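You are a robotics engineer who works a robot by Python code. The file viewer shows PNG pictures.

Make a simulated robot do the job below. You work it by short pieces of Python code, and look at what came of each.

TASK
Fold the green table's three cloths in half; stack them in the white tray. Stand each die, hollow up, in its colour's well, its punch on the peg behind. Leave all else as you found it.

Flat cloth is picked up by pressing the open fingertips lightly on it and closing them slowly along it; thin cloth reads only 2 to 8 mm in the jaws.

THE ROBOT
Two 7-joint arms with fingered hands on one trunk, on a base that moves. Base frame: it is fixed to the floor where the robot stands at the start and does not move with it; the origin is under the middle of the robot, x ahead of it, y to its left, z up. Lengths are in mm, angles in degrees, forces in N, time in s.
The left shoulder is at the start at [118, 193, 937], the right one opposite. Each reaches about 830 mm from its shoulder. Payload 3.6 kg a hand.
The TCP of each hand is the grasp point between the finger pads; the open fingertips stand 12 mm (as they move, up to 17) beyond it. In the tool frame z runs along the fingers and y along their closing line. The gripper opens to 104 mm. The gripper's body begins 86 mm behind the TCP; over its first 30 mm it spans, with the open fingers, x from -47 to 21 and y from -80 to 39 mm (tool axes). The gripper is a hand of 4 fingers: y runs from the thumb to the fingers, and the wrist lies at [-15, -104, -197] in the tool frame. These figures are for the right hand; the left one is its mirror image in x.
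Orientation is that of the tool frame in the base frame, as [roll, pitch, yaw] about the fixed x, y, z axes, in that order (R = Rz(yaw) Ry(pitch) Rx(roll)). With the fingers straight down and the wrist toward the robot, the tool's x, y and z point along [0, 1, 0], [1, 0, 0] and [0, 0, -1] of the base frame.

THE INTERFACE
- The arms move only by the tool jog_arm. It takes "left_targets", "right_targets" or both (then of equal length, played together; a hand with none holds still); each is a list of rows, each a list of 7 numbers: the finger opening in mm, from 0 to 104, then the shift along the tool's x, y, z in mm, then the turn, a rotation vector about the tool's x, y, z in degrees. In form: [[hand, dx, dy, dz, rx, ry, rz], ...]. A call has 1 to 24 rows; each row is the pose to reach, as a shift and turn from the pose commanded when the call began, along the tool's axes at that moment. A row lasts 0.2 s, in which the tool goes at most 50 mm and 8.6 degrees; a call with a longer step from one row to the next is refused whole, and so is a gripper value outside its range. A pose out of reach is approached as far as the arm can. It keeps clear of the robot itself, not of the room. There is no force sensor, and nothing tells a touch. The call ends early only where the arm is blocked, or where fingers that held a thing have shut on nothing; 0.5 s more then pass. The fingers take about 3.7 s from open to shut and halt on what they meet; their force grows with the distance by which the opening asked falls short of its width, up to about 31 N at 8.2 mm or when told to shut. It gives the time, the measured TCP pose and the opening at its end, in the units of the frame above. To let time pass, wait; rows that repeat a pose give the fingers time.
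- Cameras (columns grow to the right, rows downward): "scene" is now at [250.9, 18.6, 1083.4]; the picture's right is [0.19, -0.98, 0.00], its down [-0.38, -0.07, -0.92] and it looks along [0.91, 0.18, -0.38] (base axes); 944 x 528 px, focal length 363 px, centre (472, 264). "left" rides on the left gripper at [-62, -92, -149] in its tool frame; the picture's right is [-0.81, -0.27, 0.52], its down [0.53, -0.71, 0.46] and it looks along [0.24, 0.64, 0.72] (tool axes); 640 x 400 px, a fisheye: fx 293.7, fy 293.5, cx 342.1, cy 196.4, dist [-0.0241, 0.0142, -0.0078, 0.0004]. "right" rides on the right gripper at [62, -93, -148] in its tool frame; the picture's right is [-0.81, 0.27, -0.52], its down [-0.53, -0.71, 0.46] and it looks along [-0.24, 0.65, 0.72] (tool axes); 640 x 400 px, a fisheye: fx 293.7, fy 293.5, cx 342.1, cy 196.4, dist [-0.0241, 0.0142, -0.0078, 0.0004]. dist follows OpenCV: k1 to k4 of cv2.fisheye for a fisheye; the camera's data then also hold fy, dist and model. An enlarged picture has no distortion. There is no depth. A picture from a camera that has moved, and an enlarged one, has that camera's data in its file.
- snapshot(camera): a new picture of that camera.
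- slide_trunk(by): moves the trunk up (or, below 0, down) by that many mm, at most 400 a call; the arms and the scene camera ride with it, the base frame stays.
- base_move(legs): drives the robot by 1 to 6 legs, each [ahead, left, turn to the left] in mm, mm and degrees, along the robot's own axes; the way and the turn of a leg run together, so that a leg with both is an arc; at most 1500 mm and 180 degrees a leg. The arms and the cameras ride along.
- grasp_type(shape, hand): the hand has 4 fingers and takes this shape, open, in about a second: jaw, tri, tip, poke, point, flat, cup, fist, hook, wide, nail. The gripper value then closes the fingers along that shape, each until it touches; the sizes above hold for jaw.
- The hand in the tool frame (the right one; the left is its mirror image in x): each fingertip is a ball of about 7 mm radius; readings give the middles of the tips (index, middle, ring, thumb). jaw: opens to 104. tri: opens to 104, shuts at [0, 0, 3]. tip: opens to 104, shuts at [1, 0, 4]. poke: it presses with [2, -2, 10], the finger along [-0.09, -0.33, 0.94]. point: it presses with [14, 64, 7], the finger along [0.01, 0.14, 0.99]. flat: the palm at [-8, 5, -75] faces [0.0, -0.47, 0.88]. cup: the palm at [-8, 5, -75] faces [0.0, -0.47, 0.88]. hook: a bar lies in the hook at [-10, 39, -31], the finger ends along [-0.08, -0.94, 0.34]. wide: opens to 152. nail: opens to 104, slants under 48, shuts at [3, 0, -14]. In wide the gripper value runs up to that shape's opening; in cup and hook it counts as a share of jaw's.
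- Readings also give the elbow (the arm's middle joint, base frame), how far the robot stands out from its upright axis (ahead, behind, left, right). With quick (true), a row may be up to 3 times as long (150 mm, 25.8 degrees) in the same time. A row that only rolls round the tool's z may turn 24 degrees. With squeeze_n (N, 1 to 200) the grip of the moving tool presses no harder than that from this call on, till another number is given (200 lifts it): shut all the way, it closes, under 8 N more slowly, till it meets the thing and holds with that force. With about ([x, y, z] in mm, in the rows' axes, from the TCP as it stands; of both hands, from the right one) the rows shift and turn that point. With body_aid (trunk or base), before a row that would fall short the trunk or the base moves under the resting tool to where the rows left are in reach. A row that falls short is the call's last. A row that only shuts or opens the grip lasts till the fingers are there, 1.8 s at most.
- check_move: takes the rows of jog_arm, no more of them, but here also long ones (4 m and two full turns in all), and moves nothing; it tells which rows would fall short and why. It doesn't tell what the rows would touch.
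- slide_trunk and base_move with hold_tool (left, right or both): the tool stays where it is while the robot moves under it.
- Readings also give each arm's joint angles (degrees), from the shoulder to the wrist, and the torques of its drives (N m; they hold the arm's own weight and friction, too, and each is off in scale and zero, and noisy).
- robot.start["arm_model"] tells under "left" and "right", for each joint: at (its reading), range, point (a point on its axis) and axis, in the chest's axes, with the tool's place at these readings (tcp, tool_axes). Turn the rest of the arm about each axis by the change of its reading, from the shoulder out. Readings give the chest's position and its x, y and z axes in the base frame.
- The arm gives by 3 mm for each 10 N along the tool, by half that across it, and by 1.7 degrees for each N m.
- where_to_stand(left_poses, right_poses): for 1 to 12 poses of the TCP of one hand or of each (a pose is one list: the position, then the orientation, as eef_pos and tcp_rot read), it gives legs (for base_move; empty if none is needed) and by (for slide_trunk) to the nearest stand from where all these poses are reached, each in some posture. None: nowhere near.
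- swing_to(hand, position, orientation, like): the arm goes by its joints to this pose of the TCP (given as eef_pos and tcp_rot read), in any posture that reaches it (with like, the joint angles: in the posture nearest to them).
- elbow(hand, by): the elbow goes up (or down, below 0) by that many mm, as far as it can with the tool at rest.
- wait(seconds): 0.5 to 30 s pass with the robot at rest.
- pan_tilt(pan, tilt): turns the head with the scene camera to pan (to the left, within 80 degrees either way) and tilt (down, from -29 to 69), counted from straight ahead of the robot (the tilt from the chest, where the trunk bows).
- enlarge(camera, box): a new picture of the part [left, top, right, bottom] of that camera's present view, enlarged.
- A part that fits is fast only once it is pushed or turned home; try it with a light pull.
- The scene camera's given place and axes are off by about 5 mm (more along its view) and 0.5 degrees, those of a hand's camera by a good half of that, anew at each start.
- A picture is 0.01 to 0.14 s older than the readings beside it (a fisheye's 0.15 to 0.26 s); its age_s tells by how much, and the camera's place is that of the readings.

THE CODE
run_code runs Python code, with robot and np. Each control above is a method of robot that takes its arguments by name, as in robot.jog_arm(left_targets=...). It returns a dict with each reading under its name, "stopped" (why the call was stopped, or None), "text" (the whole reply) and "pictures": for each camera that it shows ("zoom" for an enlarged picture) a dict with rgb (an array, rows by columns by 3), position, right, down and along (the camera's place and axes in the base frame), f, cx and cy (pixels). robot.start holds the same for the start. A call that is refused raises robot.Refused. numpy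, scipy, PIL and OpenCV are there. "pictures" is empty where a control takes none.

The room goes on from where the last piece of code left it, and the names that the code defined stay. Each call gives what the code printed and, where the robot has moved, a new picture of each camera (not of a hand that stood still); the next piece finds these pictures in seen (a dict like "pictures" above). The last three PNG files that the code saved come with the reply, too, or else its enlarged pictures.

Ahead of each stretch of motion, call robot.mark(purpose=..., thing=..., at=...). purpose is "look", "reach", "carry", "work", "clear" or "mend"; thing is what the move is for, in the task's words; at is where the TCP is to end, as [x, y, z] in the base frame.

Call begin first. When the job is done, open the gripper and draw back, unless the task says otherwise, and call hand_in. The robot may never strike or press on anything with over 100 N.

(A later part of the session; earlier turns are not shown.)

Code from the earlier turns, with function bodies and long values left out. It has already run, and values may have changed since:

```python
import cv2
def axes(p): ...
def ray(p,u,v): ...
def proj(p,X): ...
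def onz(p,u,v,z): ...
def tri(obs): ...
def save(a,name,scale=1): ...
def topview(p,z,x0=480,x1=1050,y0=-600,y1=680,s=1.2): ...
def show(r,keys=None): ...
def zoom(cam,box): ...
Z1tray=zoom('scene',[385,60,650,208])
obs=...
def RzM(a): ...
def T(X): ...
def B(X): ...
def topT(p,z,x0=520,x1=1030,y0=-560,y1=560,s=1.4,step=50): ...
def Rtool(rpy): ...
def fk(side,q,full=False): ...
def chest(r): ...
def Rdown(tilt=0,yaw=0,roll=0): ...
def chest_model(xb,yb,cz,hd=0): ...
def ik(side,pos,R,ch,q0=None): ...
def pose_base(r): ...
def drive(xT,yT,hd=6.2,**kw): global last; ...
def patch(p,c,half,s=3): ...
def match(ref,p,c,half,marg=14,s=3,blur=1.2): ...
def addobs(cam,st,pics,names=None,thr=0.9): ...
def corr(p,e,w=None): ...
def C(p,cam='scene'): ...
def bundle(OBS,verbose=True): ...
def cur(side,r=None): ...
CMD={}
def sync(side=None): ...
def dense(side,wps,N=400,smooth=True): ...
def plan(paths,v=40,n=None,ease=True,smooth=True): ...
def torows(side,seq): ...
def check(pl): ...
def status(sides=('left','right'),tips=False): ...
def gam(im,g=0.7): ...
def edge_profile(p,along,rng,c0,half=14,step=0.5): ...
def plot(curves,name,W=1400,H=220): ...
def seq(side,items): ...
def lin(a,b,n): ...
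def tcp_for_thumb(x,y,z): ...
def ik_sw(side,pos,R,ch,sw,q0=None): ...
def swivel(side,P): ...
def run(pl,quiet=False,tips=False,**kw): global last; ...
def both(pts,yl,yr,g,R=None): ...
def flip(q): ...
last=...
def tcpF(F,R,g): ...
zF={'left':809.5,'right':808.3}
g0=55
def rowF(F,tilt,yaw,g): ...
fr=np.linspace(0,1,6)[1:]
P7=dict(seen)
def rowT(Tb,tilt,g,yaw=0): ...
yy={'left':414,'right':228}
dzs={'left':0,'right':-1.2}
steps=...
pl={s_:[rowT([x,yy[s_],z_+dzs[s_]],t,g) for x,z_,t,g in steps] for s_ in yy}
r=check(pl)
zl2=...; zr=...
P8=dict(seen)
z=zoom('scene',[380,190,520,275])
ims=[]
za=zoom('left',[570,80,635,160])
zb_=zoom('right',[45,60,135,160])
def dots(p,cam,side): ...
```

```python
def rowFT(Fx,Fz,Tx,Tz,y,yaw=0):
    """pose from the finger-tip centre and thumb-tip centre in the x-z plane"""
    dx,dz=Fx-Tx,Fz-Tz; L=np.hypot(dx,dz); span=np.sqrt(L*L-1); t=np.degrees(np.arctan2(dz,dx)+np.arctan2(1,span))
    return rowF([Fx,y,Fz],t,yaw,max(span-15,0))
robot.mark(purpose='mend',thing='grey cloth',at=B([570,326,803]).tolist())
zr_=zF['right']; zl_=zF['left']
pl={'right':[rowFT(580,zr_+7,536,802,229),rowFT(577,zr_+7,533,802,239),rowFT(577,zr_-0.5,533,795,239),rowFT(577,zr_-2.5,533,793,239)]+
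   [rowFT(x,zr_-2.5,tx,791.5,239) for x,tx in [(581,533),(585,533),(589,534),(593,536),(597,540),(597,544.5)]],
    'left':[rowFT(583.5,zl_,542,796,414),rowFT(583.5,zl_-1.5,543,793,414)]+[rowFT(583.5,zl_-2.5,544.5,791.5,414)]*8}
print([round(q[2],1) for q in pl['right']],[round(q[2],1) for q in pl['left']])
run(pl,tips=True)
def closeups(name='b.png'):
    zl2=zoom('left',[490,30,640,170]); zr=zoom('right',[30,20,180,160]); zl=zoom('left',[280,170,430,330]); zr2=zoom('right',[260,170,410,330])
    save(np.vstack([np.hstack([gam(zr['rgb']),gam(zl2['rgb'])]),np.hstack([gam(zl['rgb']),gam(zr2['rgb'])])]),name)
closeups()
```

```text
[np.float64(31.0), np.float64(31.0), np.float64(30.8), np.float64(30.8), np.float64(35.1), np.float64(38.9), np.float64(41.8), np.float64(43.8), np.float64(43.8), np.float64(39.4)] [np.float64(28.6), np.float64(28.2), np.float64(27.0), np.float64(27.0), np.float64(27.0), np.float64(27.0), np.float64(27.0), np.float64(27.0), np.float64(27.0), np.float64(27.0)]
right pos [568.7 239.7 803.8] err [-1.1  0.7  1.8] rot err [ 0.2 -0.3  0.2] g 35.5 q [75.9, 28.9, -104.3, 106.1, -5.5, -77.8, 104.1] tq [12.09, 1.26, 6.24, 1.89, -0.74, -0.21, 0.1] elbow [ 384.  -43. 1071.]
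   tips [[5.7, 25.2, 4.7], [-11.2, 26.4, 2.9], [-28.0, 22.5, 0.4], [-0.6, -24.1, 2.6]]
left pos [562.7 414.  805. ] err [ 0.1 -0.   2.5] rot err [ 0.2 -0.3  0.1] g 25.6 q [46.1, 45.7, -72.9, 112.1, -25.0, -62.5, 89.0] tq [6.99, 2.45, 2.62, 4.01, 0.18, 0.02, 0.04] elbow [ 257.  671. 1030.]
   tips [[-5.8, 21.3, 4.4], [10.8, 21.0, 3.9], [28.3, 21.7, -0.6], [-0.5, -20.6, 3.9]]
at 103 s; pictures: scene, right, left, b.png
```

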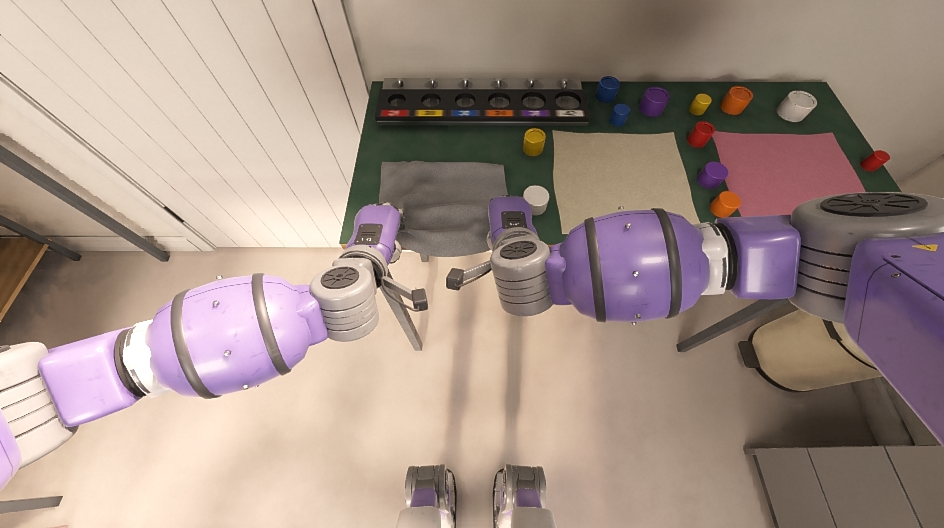

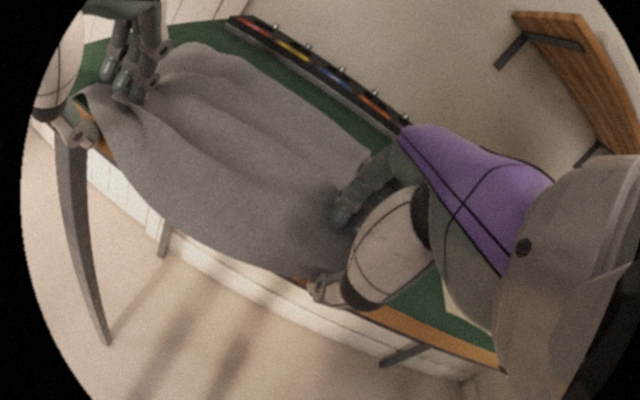

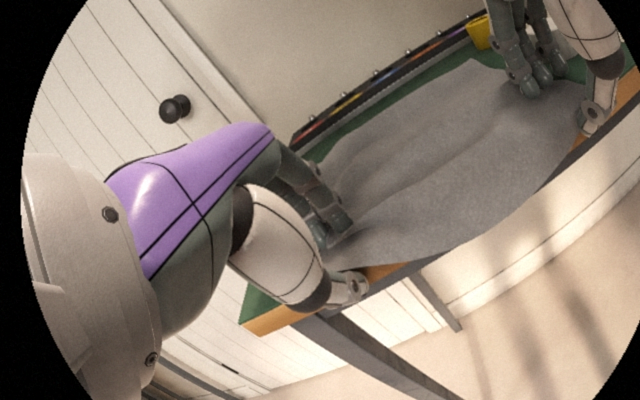

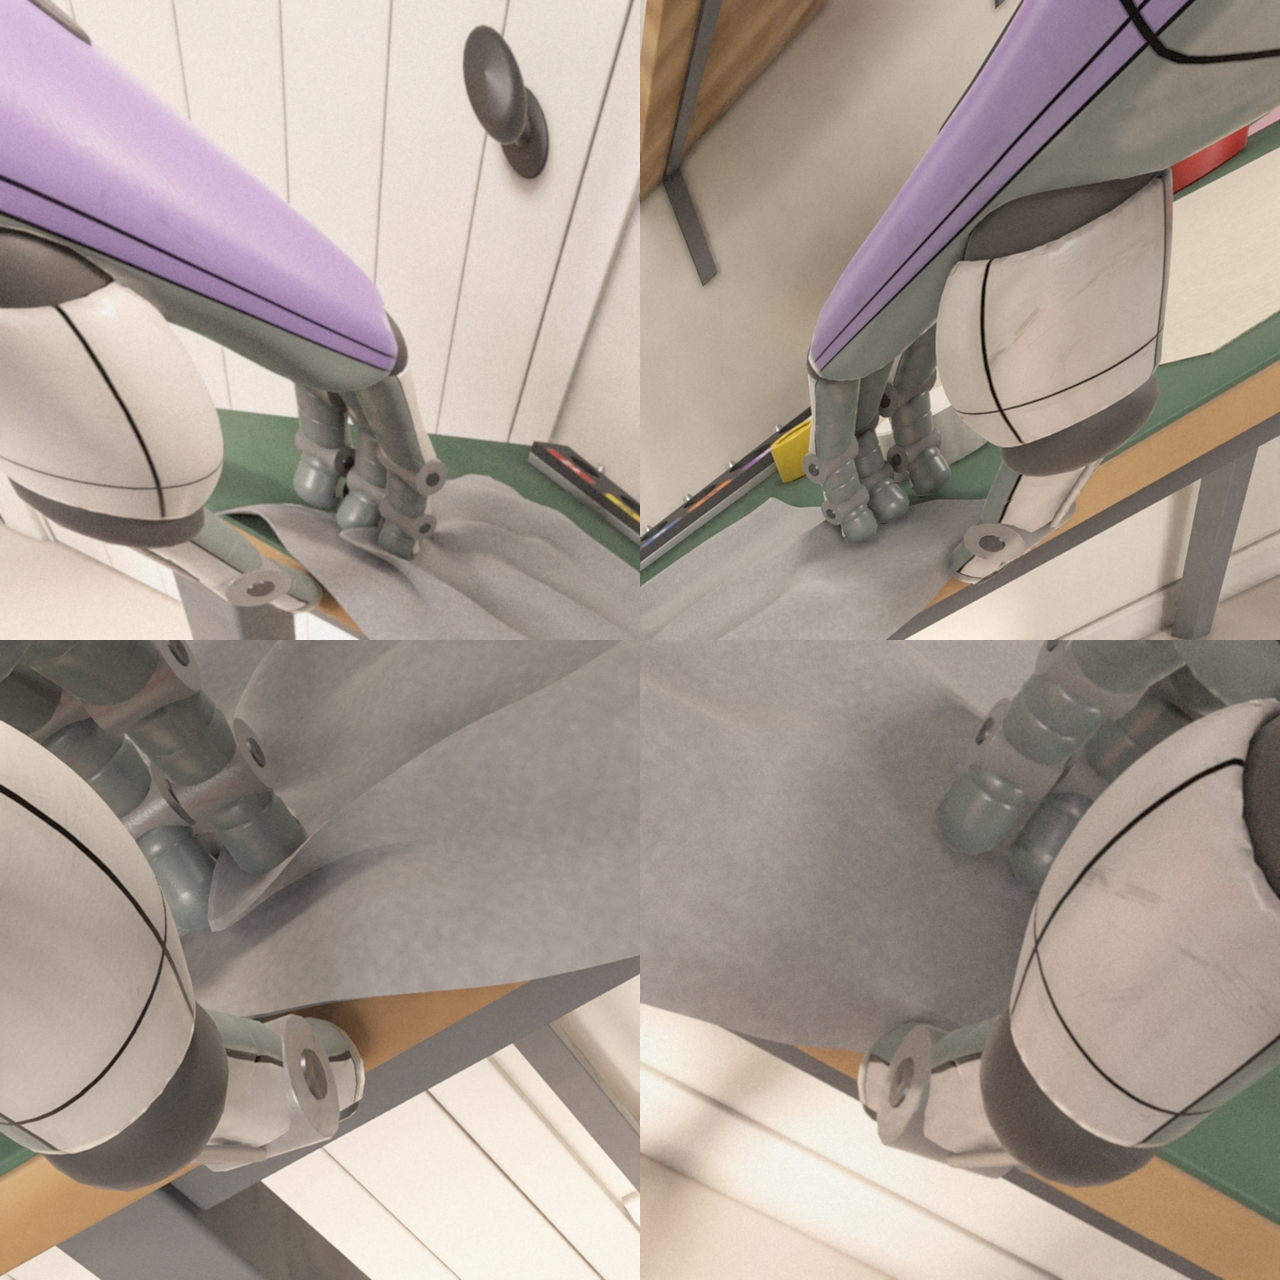

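```python
pl={'right':[rowFT(x,zr_-2.5,tx,tz,239) for x,tx,tz in [(597,539,790),(601,539,790),(605,539,790),(609,539,790),(609,539,790),(609,544,790)]]}
print([round(q[2],1) for q in pl['right']])
run(pl,tips=True); closeups()
```

```text
[np.float64(45.1), np.float64(49.0), np.float64(52.9), np.float64(56.8), np.float64(56.8), np.float64(51.9)]
right pos [574.4 239.6 802.7] err [-1.2  0.6  1.4] rot err [ 0.1 -0.3 -0.1] g 48.3 q [77.1, 28.5, -104.3, 104.7, -2.2, -76.3, 103.4] tq [11.89, 0.85, 6.29, 1.38, -0.79, -0.16, 0.21] elbow [ 388.  -40. 1076.]
   tips [[6.0, 30.9, 4.5], [-11.3, 34.2, 3.4], [-28.4, 29.7, -0.1], [-0.3, -29.8, 3.3]]
at 105 s; pictures: scene, right, b.png
```

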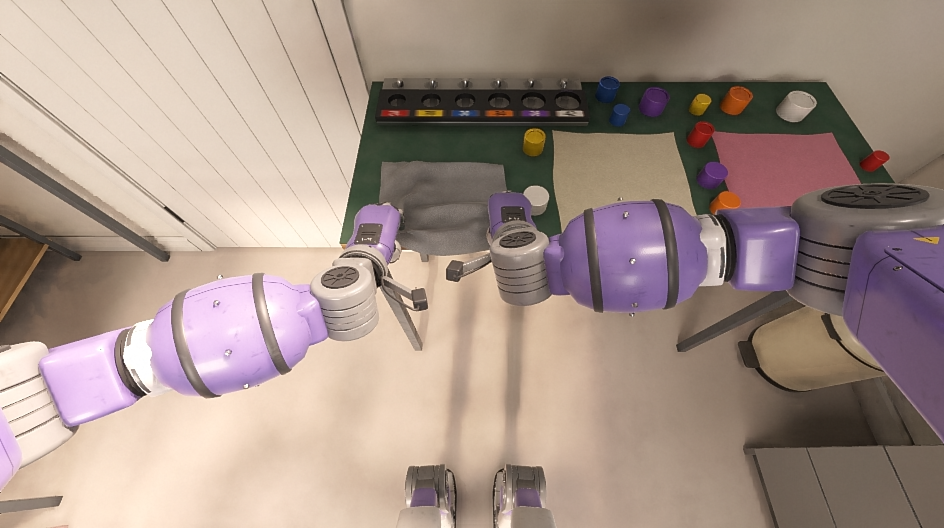

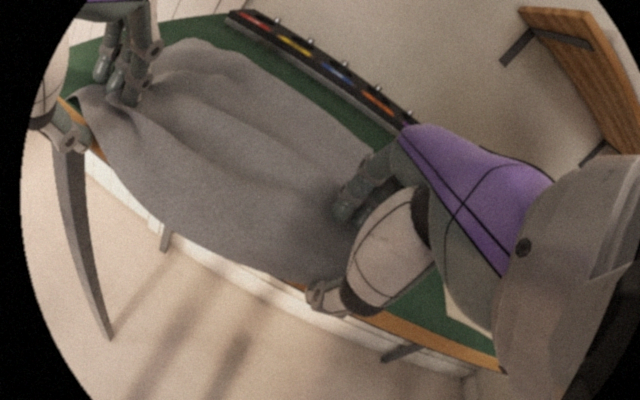

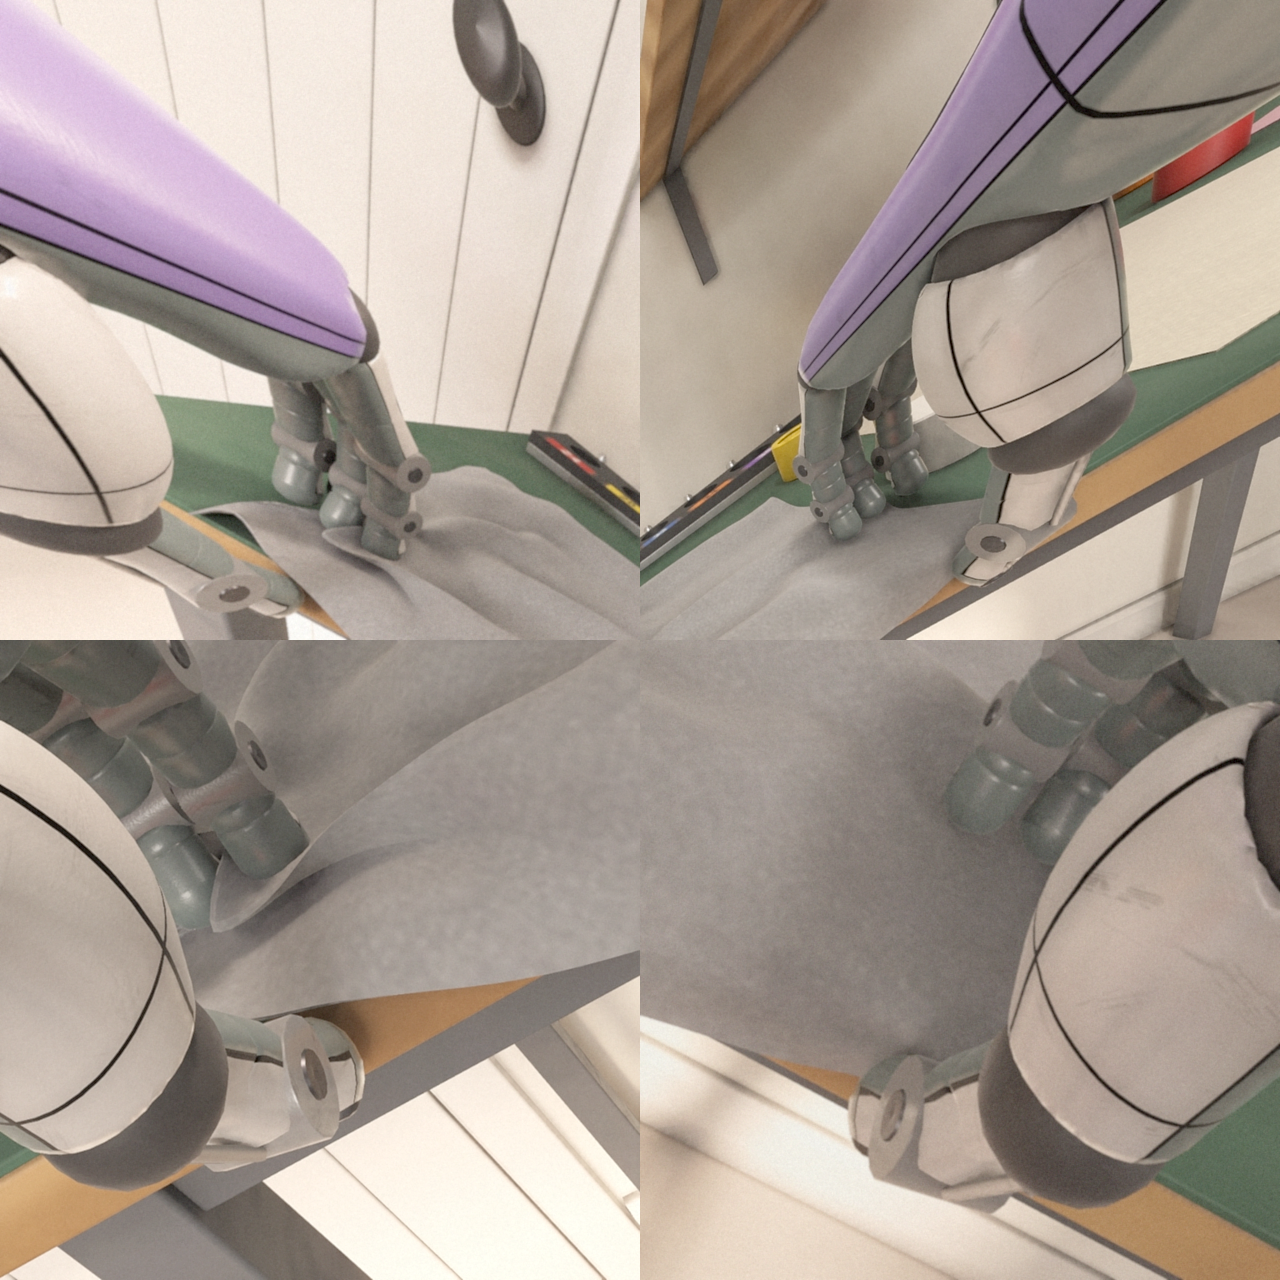

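```python
robot.mark(purpose='work',thing='grey cloth',at=B([552,326,810]).tolist())
yy={'left':414,'right':239}
pl={'left':[CMD['left']]*5,'right':[rowFT(604,zr_+3,544,789,239),rowFT(598,zr_+4,544,789,239),rowFT(592,zr_+4,544,789,239),rowFT(587,zr_+2,544,789,239),rowFT(585,zr_-2.5,544,789,239)]}
pl['left']=[tuple(x) for x in pl['left']]
for s_ in yy:
    d=dzs[s_]
    pl[s_]+=[rowFT(fx,zF[s_]-pz,tx,tz+d,yy[s_]) for fx,pz,tx,tz in [(580,2.5,544,789.5),(576,2.5,544,789.5),(572,2.5,544,790.5),(568,2.5,544,792.5),(564.5,2,544,795),(561.5,1.5,544,797.5)]]
print([[round(q[2],1) for q in pl[s_]] for s_ in pl])
run(pl,tips=True); closeups()
```

```text
[[np.float64(27.0), np.float64(27.0), np.float64(27.0), np.float64(27.0), np.float64(27.0), np.float64(25.0), np.float64(21.5), np.float64(17.5), np.float64(13.0), np.float64(9.0), np.float64(5.4)], [np.float64(49.0), np.float64(43.8), np.float64(38.3), np.float64(33.0), np.float64(29.3), np.float64(25.0), np.float64(21.5), np.float64(17.5), np.float64(13.0), np.float64(9.0), np.float64(5.4)]]
left pos [551.  414.1 806.6] err [0.2 0.1 0.9] rot err [ 0.1 -0.1 -0. ] g 13.7 q [39.2, 45.2, -73.0, 110.5, -45.2, -62.6, 98.9] tq [6.47, 3.16, 2.54, 5.11, -0.14, -0.17, -0.04] elbow [ 232.  669. 1017.]
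   tips [[-4.8, 10.1, 2.1], [11.7, 10.8, 3.2], [28.3, 10.1, 0.1], [-1.0, -0.7, -0.8]]
right pos [552.1 239.8 807.2] err [1.3 0.8 2.7] rot err [ 0.3 -0.4  0.1] g 6.1 q [69.0, 27.1, -110.5, 104.7, -30.7, -87.8, 113.1] tq [7.46, 0.85, 3.19, 2.47, 0.24, -0.23, 0.03] elbow [ 362.  -35. 1041.]
   tips [[6.6, 6.0, 4.5], [-10.7, 8.9, 4.1], [-28.2, 3.2, 0.2], [0.0, -5.0, -0.2]]
at 108 s; pictures: scene, right, left, b.png
```

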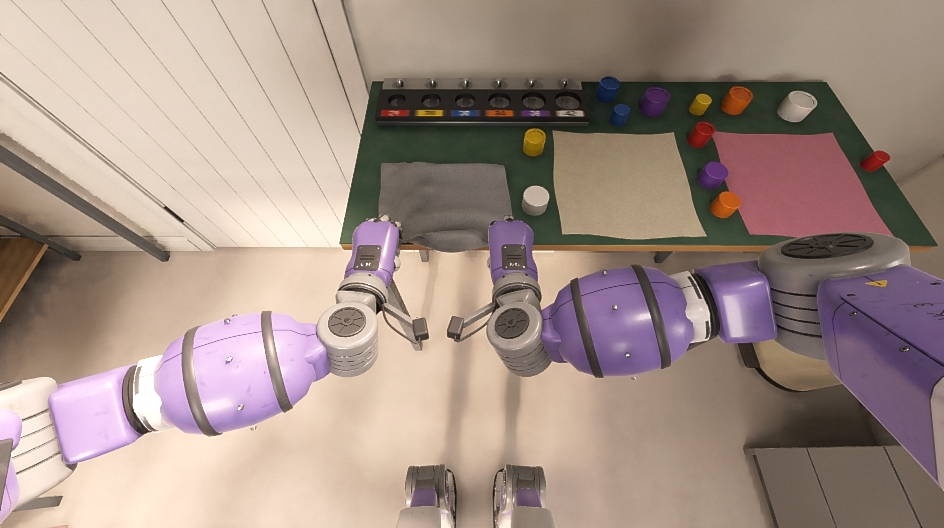

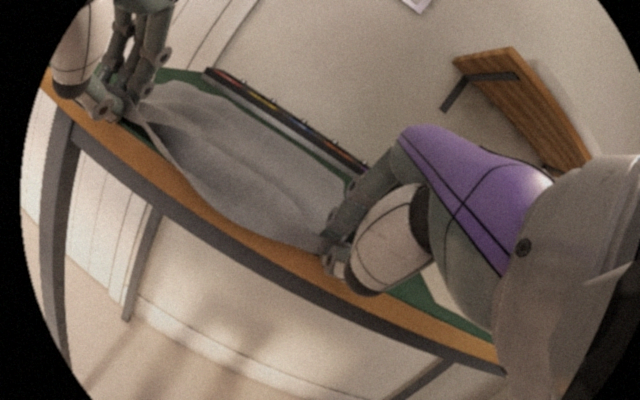

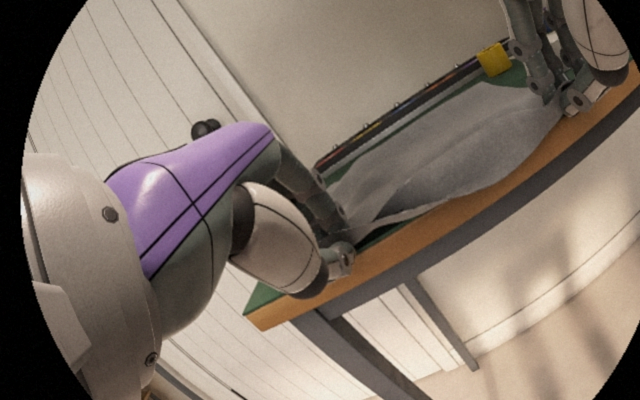

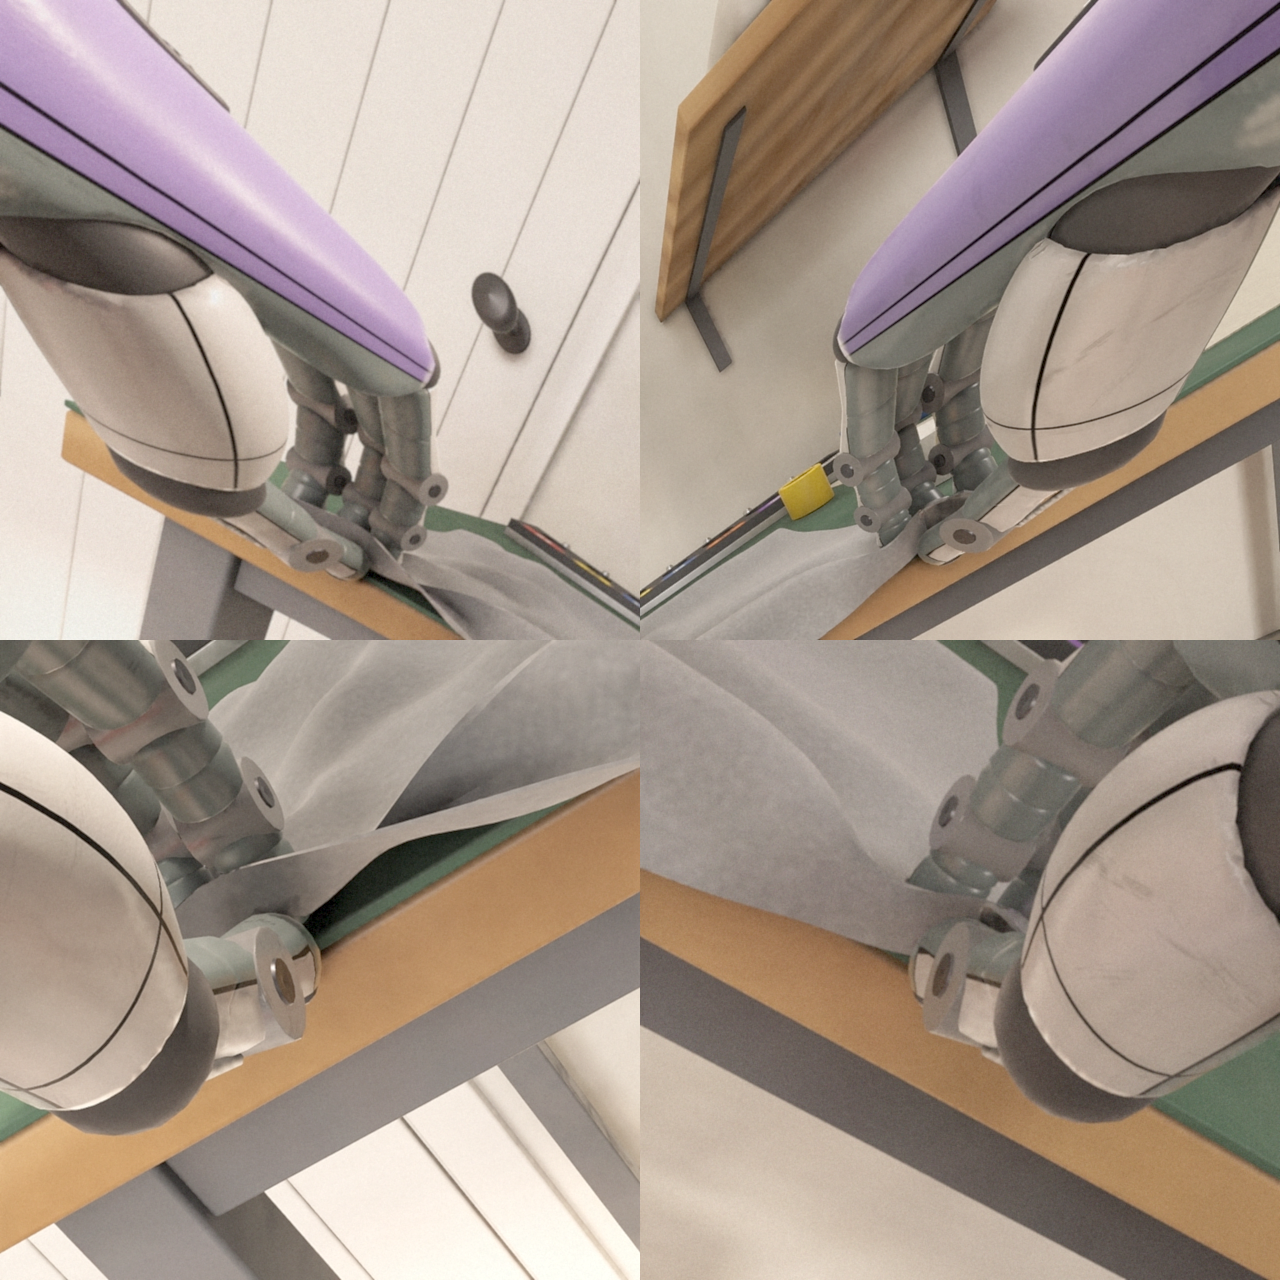

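```python
pl={s_:[(CMD[s_][0]+[0,0,2],CMD[s_][1],0),(CMD[s_][0]+[0,0,5],CMD[s_][1],0),(CMD[s_][0]+[0,0,5],CMD[s_][1],0)] for s_ in yy}
run(pl,tips=True)
pl=plan({s_:([(CMD[s_][0]+[15,0,55],Rdown(22))],0) for s_ in yy},n=5)
run(pl,tips=True); closeups()
```

```text
left pos [550.9 413.9 811.6] err [ 0.1 -0.1  0.9] rot err [ 0.1 -0.  -0. ] g 2.4 q [39.4, 45.6, -72.8, 111.7, -44.4, -63.1, 98.0] tq [7.0, 3.15, 3.09, 5.41, -0.33, -0.13, -0.01] elbow [ 232.  671. 1018.]
   tips [[-6.4, 10.1, 4.4], [11.7, 7.6, 3.3], [27.7, 4.0, 0.2], [-2.0, 3.5, -1.4]]
right pos [550.9 239.7 810.2] err [0.1 0.7 0.7] rot err [ 0.2 -0.1  0.1] g 0.0 q [70.2, 27.1, -111.4, 105.7, -29.7, -88.7, 113.2] tq [10.45, 0.47, 4.99, 2.73, -0.81, -0.37, 0.13] elbow [ 365.  -35. 1044.]
   tips [[6.2, 4.1, 4.4], [-10.5, 4.7, 4.9], [-26.7, -1.1, 0.2], [-0.3, -7.8, 2.0]]
left pos [566.2 413.7 865.4] err [ 0.4 -0.3 -0.3] rot err [-0.1  0.1 -0.1] g 1.1 q [50.1, 48.9, -69.4, 122.3, -14.3, -68.5, 81.3] tq [9.1, 3.2, 4.99, 5.6, -0.95, 0.12, 0.08] elbow [ 267.  685. 1050.]
   tips [[-4.7, 11.3, 4.1], [11.7, 4.3, 2.2], [28.9, 3.3, 0.3], [-1.5, 4.2, -2.3]]
right pos [565.9 239.7 865.1] err [0.1 0.7 0.6] rot err [ 0.3 -0.3 -0. ] g 0.0 q [78.8, 31.3, -103.3, 116.5, -8.0, -86.4, 102.4] tq [11.38, 0.72, 5.86, 2.41, -0.87, -0.28, 0.14] elbow [ 387.  -54. 1087.]
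   tips [[6.1, 3.9, 3.9], [-12.4, 2.4, 3.3], [-26.7, -3.4, -0.9], [-0.1, -6.2, 2.3]]
at 111 s; pictures: scene, right, left, b.png
```

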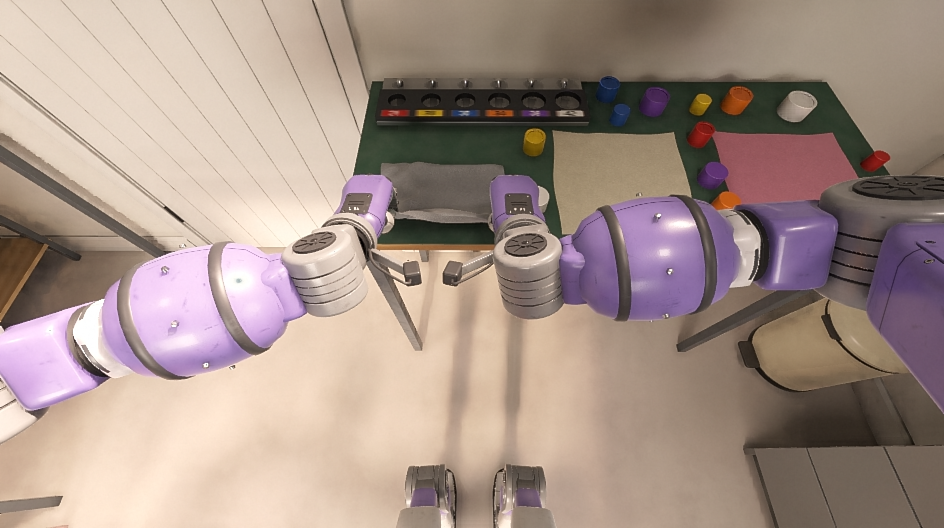

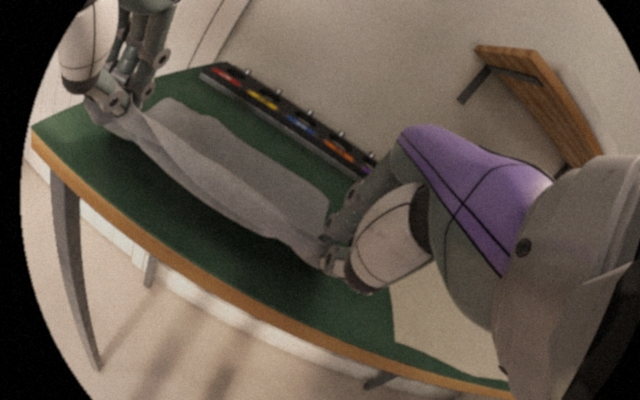

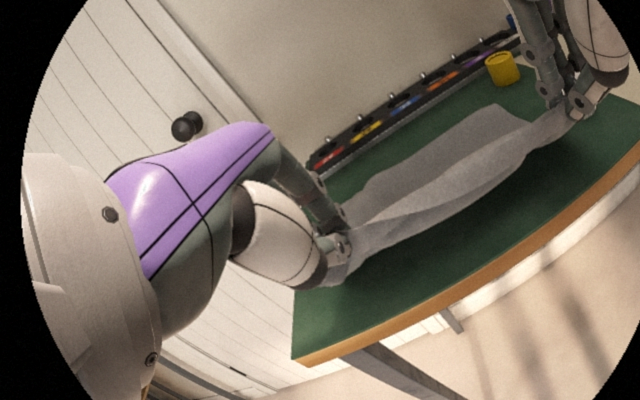

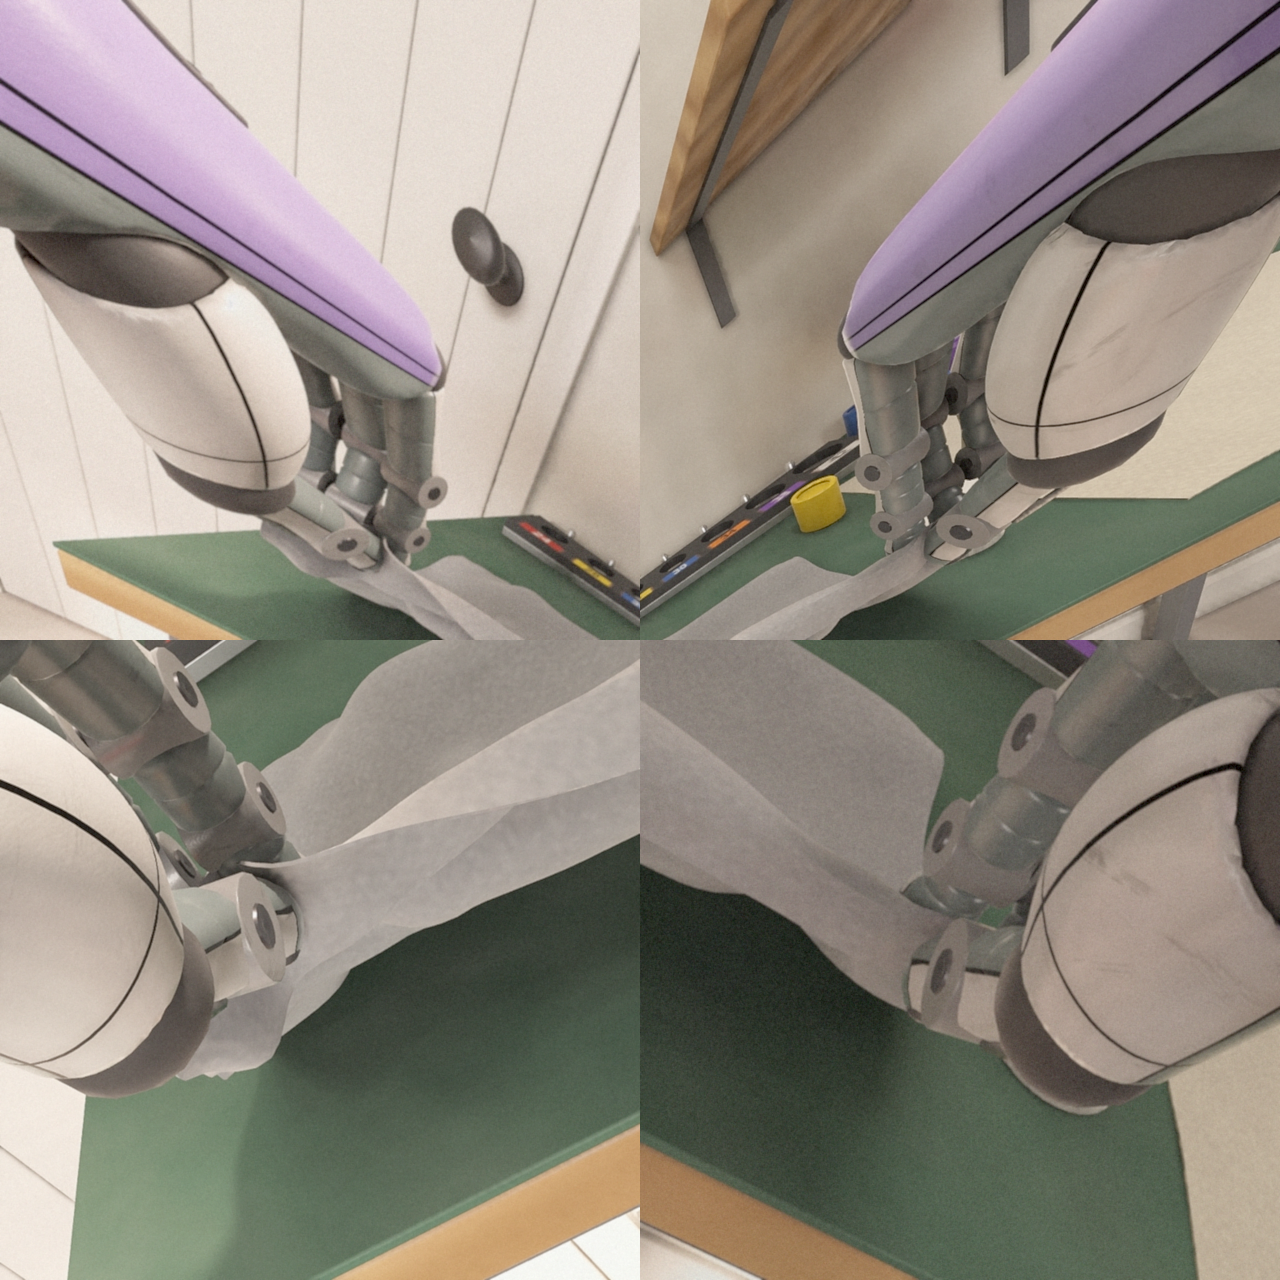

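```python
robot.mark(purpose='carry',thing='grey cloth',at=B([630,326,1090]).tolist())
pl=plan({'left':([([630,415,1090],Rdown(15))],0),'right':([([630,238,1090],Rdown(15))],0)},v=28)
run(pl,tips=True)
z=zoom('scene',[300,60,620,240])
```

```text
left pos [ 629.8  414.8 1090.2] err [-0.2 -0.2  0.2] rot err [ 0.  -0.2 -0. ] g 0.9 q [81.9, 45.0, -53.8, 124.6, 32.8, -90.2, 60.3] tq [13.51, 0.99, 6.1, 1.71, -1.19, 0.45, 0.07] elbow [ 363.  673. 1144.]
   tips [[-6.4, 11.6, 4.1], [11.9, 1.9, 0.8], [28.9, 3.3, 0.3], [-2.5, 4.4, -2.3]]
right pos [ 629.7  237.3 1090.5] err [-0.3 -0.7  0.5] rot err [ 0.4 -0.1 -0. ] g 0.0 q [104.1, 32.9, -80.6, 119.0, 36.1, -91.4, 81.7] tq [14.36, 0.28, 7.77, 0.31, -0.81, -0.1, 0.14] elbow [ 429.  -62. 1216.]
   tips [[7.0, 2.4, 3.8], [-11.7, -0.2, 4.4], [-27.5, -5.0, -1.8], [-0.1, -6.2, 2.3]]
at 114 s; pictures: scene, right, left, 163_zoom.png
```

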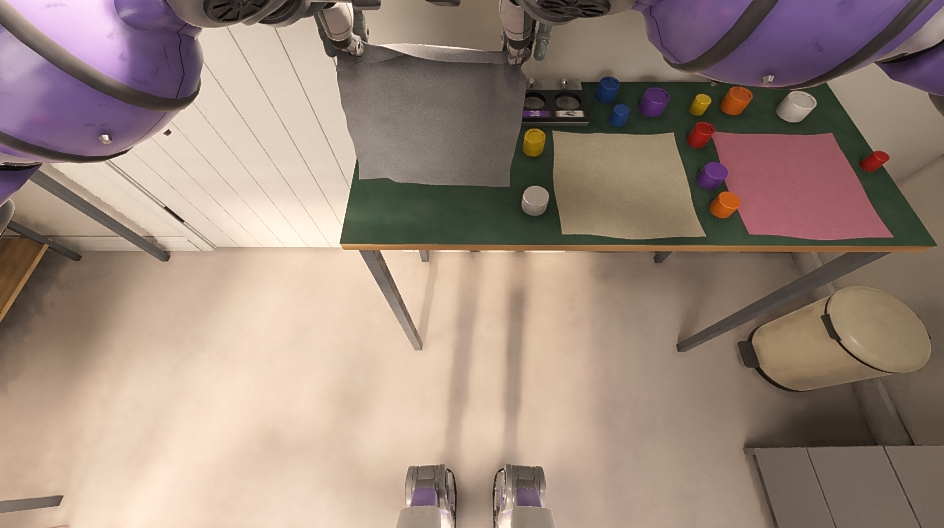

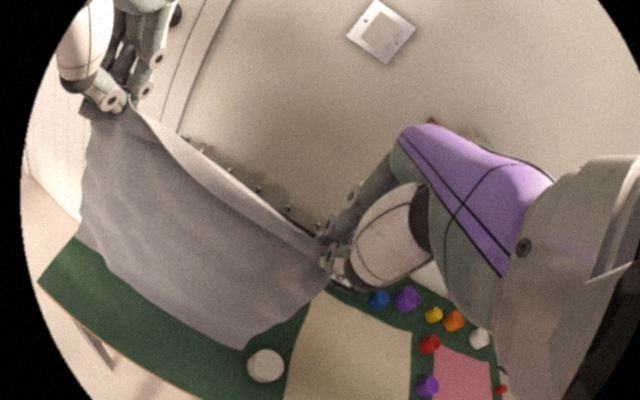

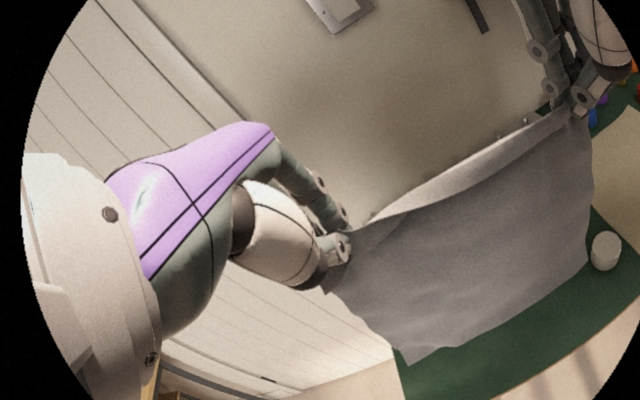

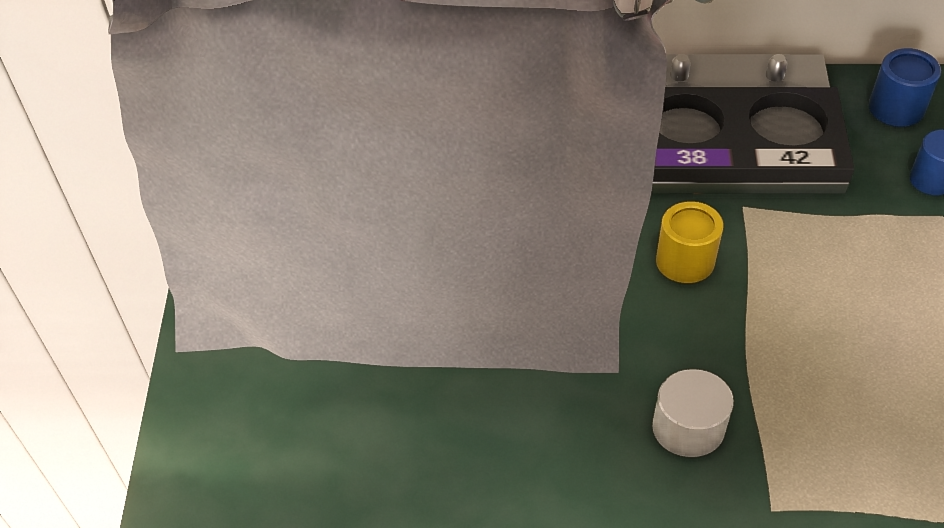

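```python
P9=dict(seen); zz=C(z); Lc=C(P9['left'],'left'); Rc=C(P9['right'],'right')
for n,o in dict(BL=[(zz,176,352),(Lc,407,365),(Rc,75,236)],BR=[(zz,619,372),(Lc,589,262),(Rc,243,351)],TLcorner=[(zz,109,34),(Rc,79,112)]).items():
    X,e=tri(o); print(n,T(X),e)
for k in ('shelfFLtop','shelfFRtop','shelfFLbot','trayFL','trayFR','brL','brR','peg42'):
    X,e=tri([(C(p),u,v) for p,u,v in obs[k]]); print(k,T(X),e)
for k,(u,v,z_) in dict(trayBL=(172,146,1167),trayBR=(702,141,1167),shelfBL=(81,200,1132),shelfBR=(776,195,1132),floorB=(430,198,1134),trayFrontBottom=(470,319,1132),rimF=(470,253,1167),rimB=(430,143,1167)).items(): print(k,T(onz(C(Z1tray),u,v,z_)))
for xb in(230,):
  for x,z_,tl in[(780,1415,32),(812,1365,30),(975,1230,30),(842,1150,-8)]:
    for sd,sg in(('left',1),('right',-1)):
        q0=np.array([100,40,-60,100,60,-80,60.])
        q,e,el=ik_sw(sd,[x,-92+sg*88,z_],Rdown(tl),chest_model(xb,-60,1248),80,q0); print(x,z_,sd,q.round(),round(e,1),el.round())
save(zoom('scene',[320,10,570,110])['rgb'],'a.png')
```

```text
BL [621.61 467.17 884.52] [0.61 0.94 0.83]
BR [623.39 222.05 866.73] [0.37 1.34 1.03]
TLcorner [ 616.38  438.96 1075.95] [1.07 1.07]
shelfFLtop [ 787.31  125.46 1128.21] [0.17 0.17]
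shelfFRtop [ 787.52 -314.32 1128.03] [0.29 0.29]
shelfFLbot [ 786.87  126.1  1110.77] [0.32 0.32]
trayFL [ 796.81   64.67 1163.5 ] [0.27 0.27]
trayFR [ 796.52 -252.45 1163.19] [0.21 0.21]
brL [1000.08   86.07 1009.15] [0.34 0.34]
brR [1001.91 -273.83 1008.89] [0.13 0.13]
peg42 [959.26  85.72 823.62] [0.03 0.03]
trayBL [ 975.68   65.16 1167.  ]
trayBR [ 979.44 -251.94 1167.  ]
shelfBL [ 991.24  124.95 1132.  ]
shelfBR [ 991.86 -307.97 1132.  ]
floorB [ 983.5  -90.9 1134. ]
trayFrontBottom [ 787.36  -93.52 1132.  ]
rimF [ 779.65  -90.03 1167.  ]
rimB [ 978.78  -88.65 1167.  ]
780 1415 left [134.  26. -64.  98.  50. -97.  60.] 0.0 [ 541.  248. 1367.]
780 1415 right [137.  38. -68. 102.  57. -90.  57.] 0.0 [ 508. -424. 1368.]
812 1365 left [129.  27. -67.  98.  48. -92.  61.] 0.0 [ 550.  252. 1341.]
812 1365 right [131.  38. -70. 102.  53. -86.  58.] 0.0 [ 520. -425. 1341.]
975 1230 left [116.  18. -77.  67.  36. -62.  56.] 0.0 [ 582.  203. 1273.]
975 1230 right [116.  27. -77.  71.  40. -58.  53.] 0.0 [ 568. -369. 1272.]
842 1150 left [116.  21. -76.  73.  68. -89.  50.] 0.0 [ 579.  216. 1277.]
842 1150 right [117.  30. -77.  77.  70. -87.  46.] 0.0 [ 562. -382. 1276.]
at 116 s; pictures: a.png
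```

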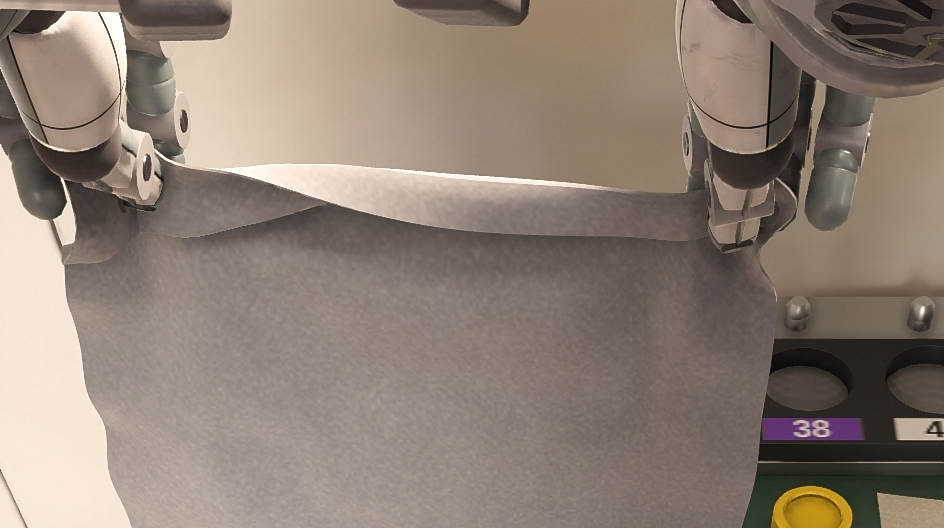

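```python
robot.mark(purpose='carry',thing='grey cloth',at=B([780,-97,1408]).tolist())
pl=plan({'left':([([650,323,1400],Rdown(30))],0),'right':([([650,146,1415],Rdown(30))],0)},v=36)
r=check(pl)
if 'every row' in r['text'] and run(pl,tips=True):
    last=robot.pan_tilt(pan=-4,tilt=20)
    drive(230,-55); sync(); status(tips=True)
```

```text
check: every row is in reach
left fingertips at the last pose, as now bent (base frame): [[626.0, 385.0, 1401.0], [613.0, 401.0, 1400.0], [611.0, 419.0, 1401.0], [617.0, 390.0, 1405.0]]
right fingertips at the last pose, as now bent (base frame): [[635.0, 221.0, 1414.0], [634.0, 202.0, 1412.0], [628.0, 186.0, 1414.0], [626.0, 213.0, 1410.0]]
left pos [ 650.1  322.3 1400. ] err [ 0.1 -0.7  0. ] rot err [-0.2  0.1 -0.2] g 0.8 q [122.2, 18.7, -48.9, 98.2, 39.3, -106.0, 51.7] tq [15.2, -0.46, 4.9, 0.64, -1.05, 0.45, 0.07] elbow [ 441.  549. 1321.]
   tips [[-8.3, 11.9, 5.5], [9.6, 1.6, 0.2], [27.5, 2.0, 0.3], [-1.9, 6.4, -2.3]]
right pos [ 649.2  144.  1414.8] err [-0.8 -2.  -0.2] rot err [0.3 0.  0.3] g 0.0 q [133.0, 38.0, -61.3, 100.9, 56.5, -93.8, 53.2] tq [12.73, -0.64, 5.94, -2.0, -0.92, 0.33, 0.1] elbow [ 390.  -89. 1354.]
   tips [[7.0, 2.4, 3.8], [-11.7, -0.2, 4.4], [-27.5, -5.0, -1.8], [-0.1, -6.2, 2.3]]
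base [229.96 -58.18] 6.7 None
left pos [ 780.5   -8.8 1399.7] err [0. 0. 0.] rot err [0. 0. 0.] g 0.8 q [122.2, 18.8, -48.9, 98.3, 39.2, -106.0, 51.7] tq [15.31, -0.59, 5.1, 0.28, -0.99, 0.36, 0.02] elbow [ 571.  218. 1321.]
   tips [[-8.3, 11.9, 5.5], [9.6, 1.6, 0.2], [27.5, 2.0, 0.3], [-1.9, 6.4, -2.3]]
right pos [ 779.9 -187.1 1414.7] err [0. 0. 0.] rot err [0. 0. 0.] g 0.0 q [133.0, 38.0, -61.3, 100.9, 56.5, -93.8, 53.2] tq [13.05, -1.01, 6.22, -2.23, -0.82, 0.39, 0.05] elbow [ 520. -420. 1354.]
   tips [[7.0, 2.4, 3.8], [-11.7, -0.2, 4.4], [-27.5, -5.0, -1.8], [-0.1, -6.2, 2.3]]
at 125 s; pictures: scene, right, left
```

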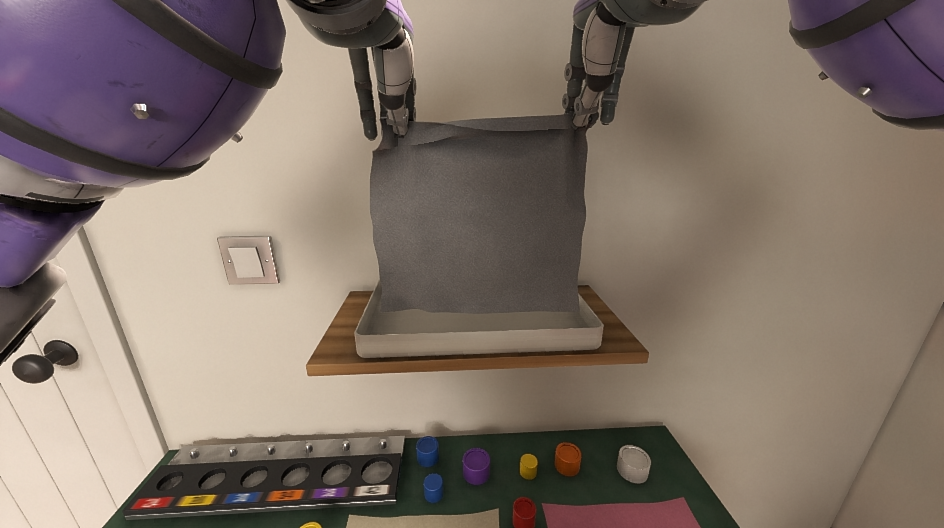

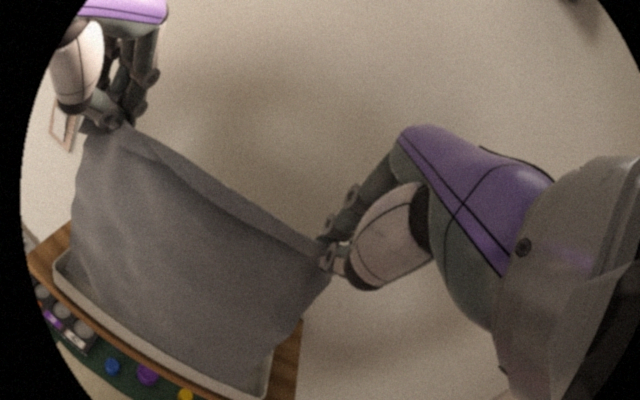

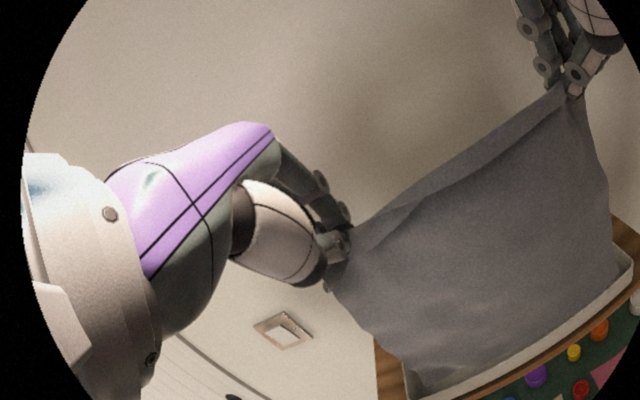

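```python
P10=dict(seen); z=zoom('scene',[295,230,660,400]); zz=C(z); Lc=C(P10['left'],'left'); Rc=C(P10['right'],'right')
def box(im,p,x0,x1,y0,y1,z_,col=(255,0,0)):
    c=[(x0,y0),(x1,y0),(x1,y1),(x0,y1),(x0,y0)]
    pts=np.vstack([np.linspace(c[i],c[i+1],20) for i in range(4)]); uv=proj(p,B(np.c_[pts,np.full(len(pts),z_)]))
    cv2.polylines(im,[np.round(uv*8).astype(np.int32)],False,col,1,cv2.LINE_AA,3); return im
im=np.ascontiguousarray(gam(z['rgb'])).astype(np.uint8)
box(im,zz,796.5,993,-253,65,1163.3); box(im,zz,787.4,1004,-314,125.5,1128,(0,0,255)); save(im,'a.png')
for n,o in dict(BL=[(C(P10['scene']),380,311),(Rc,72,282)],BR=[(C(P10['scene']),579,311),(Lc,619,263),(Rc,258,392)]).items():
    X,e=tri(o); print(n,T(X),e)
for uv in((380,311),(579,311)):
    o,d=ray(C(P10['scene']),*uv); o,d=T(o),T(d); print(o+d*(776-o[0])/d[0])
```

```text
BL [ 782.03   19.63 1197.32] [8.49 8.49]
BR [ 794.47 -226.11 1186.82] [ 8.83  2.33 10.54]
[ 776.     25.93 1204.13]
[ 776.   -209.46 1196.8 ]
at 125 s; pictures: a.png
```

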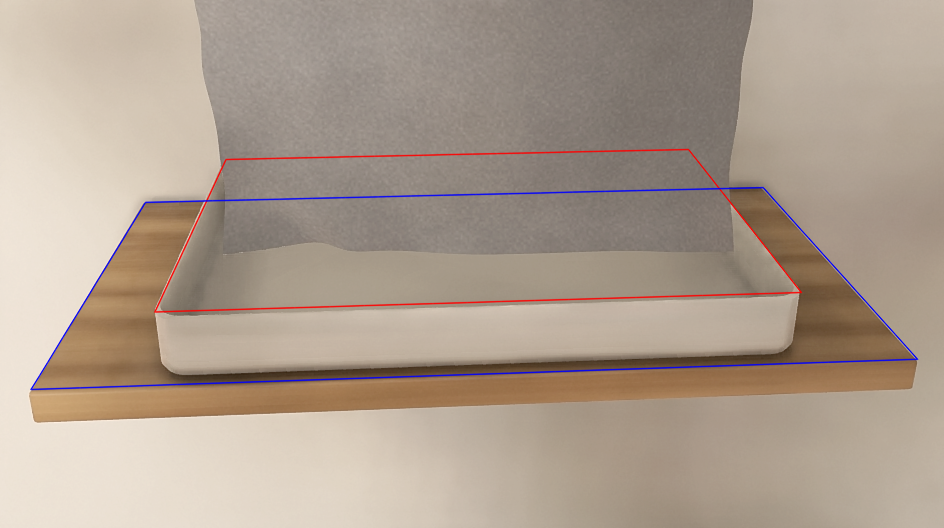

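```python
robot.mark(purpose='work',thing='grey cloth',at=B([968,-97,1215]).tolist())
yy={'left':-8.5,'right':-186.5}; dl={'left':-20,'right':0}
pl=plan({s_:([([806,yy[s_],1374+dl[s_]],Rdown(30)),([820,yy[s_],1356+dl[s_]],Rdown(30)),([968,yy[s_],1224+dl[s_]],Rdown(28))],0) for s_ in yy},v=18)
print(len(pl['left'])); r=check(pl)
if 'every row' in r['text']:
    run(pl,tips=True)
    z=zoom('scene',[330,200,640,380])
```

```text
19
check: every row is in reach
left fingertips at the last pose, as now bent (base frame): [[977.0, 90.0, 1205.0], [964.0, 107.0, 1204.0], [962.0, 125.0, 1205.0], [967.0, 95.0, 1208.0]]
right fingertips at the last pose, as now bent (base frame): [[986.0, -73.0, 1222.0], [985.0, -92.0, 1221.0], [980.0, -108.0, 1224.0], [978.0, -81.0, 1220.0]]
left pos [ 968.3   -8.3 1203.6] err [ 0.3  0.2 -0.4] rot err [0.2 0.  0. ] g 0.8 q [103.9, 13.9, -59.1, 68.8, 24.7, -68.2, 47.4] tq [19.44, -0.9, 5.62, 3.1, -0.95, 0.48, 0.01] elbow [ 587.  189. 1219.]
   tips [[-8.3, 11.9, 5.5], [9.6, 1.6, 0.2], [27.5, 2.0, 0.3], [-1.9, 6.4, -2.3]]
right pos [ 968.6 -186.1 1223.8] err [ 0.6  0.4 -0.2] rot err [ 0.  -0.2  0. ] g 0.0 q [112.5, 28.9, -71.8, 73.8, 39.3, -61.7, 49.5] tq [18.12, 0.58, 7.47, -0.05, -0.72, 0.42, 0.05] elbow [ 569. -374. 1258.]
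   tips [[7.0, 2.4, 3.8], [-11.7, -0.2, 4.4], [-27.5, -5.0, -1.8], [-0.1, -6.2, 2.3]]
at 129 s; pictures: scene, right, left, 174_zoom.png
```

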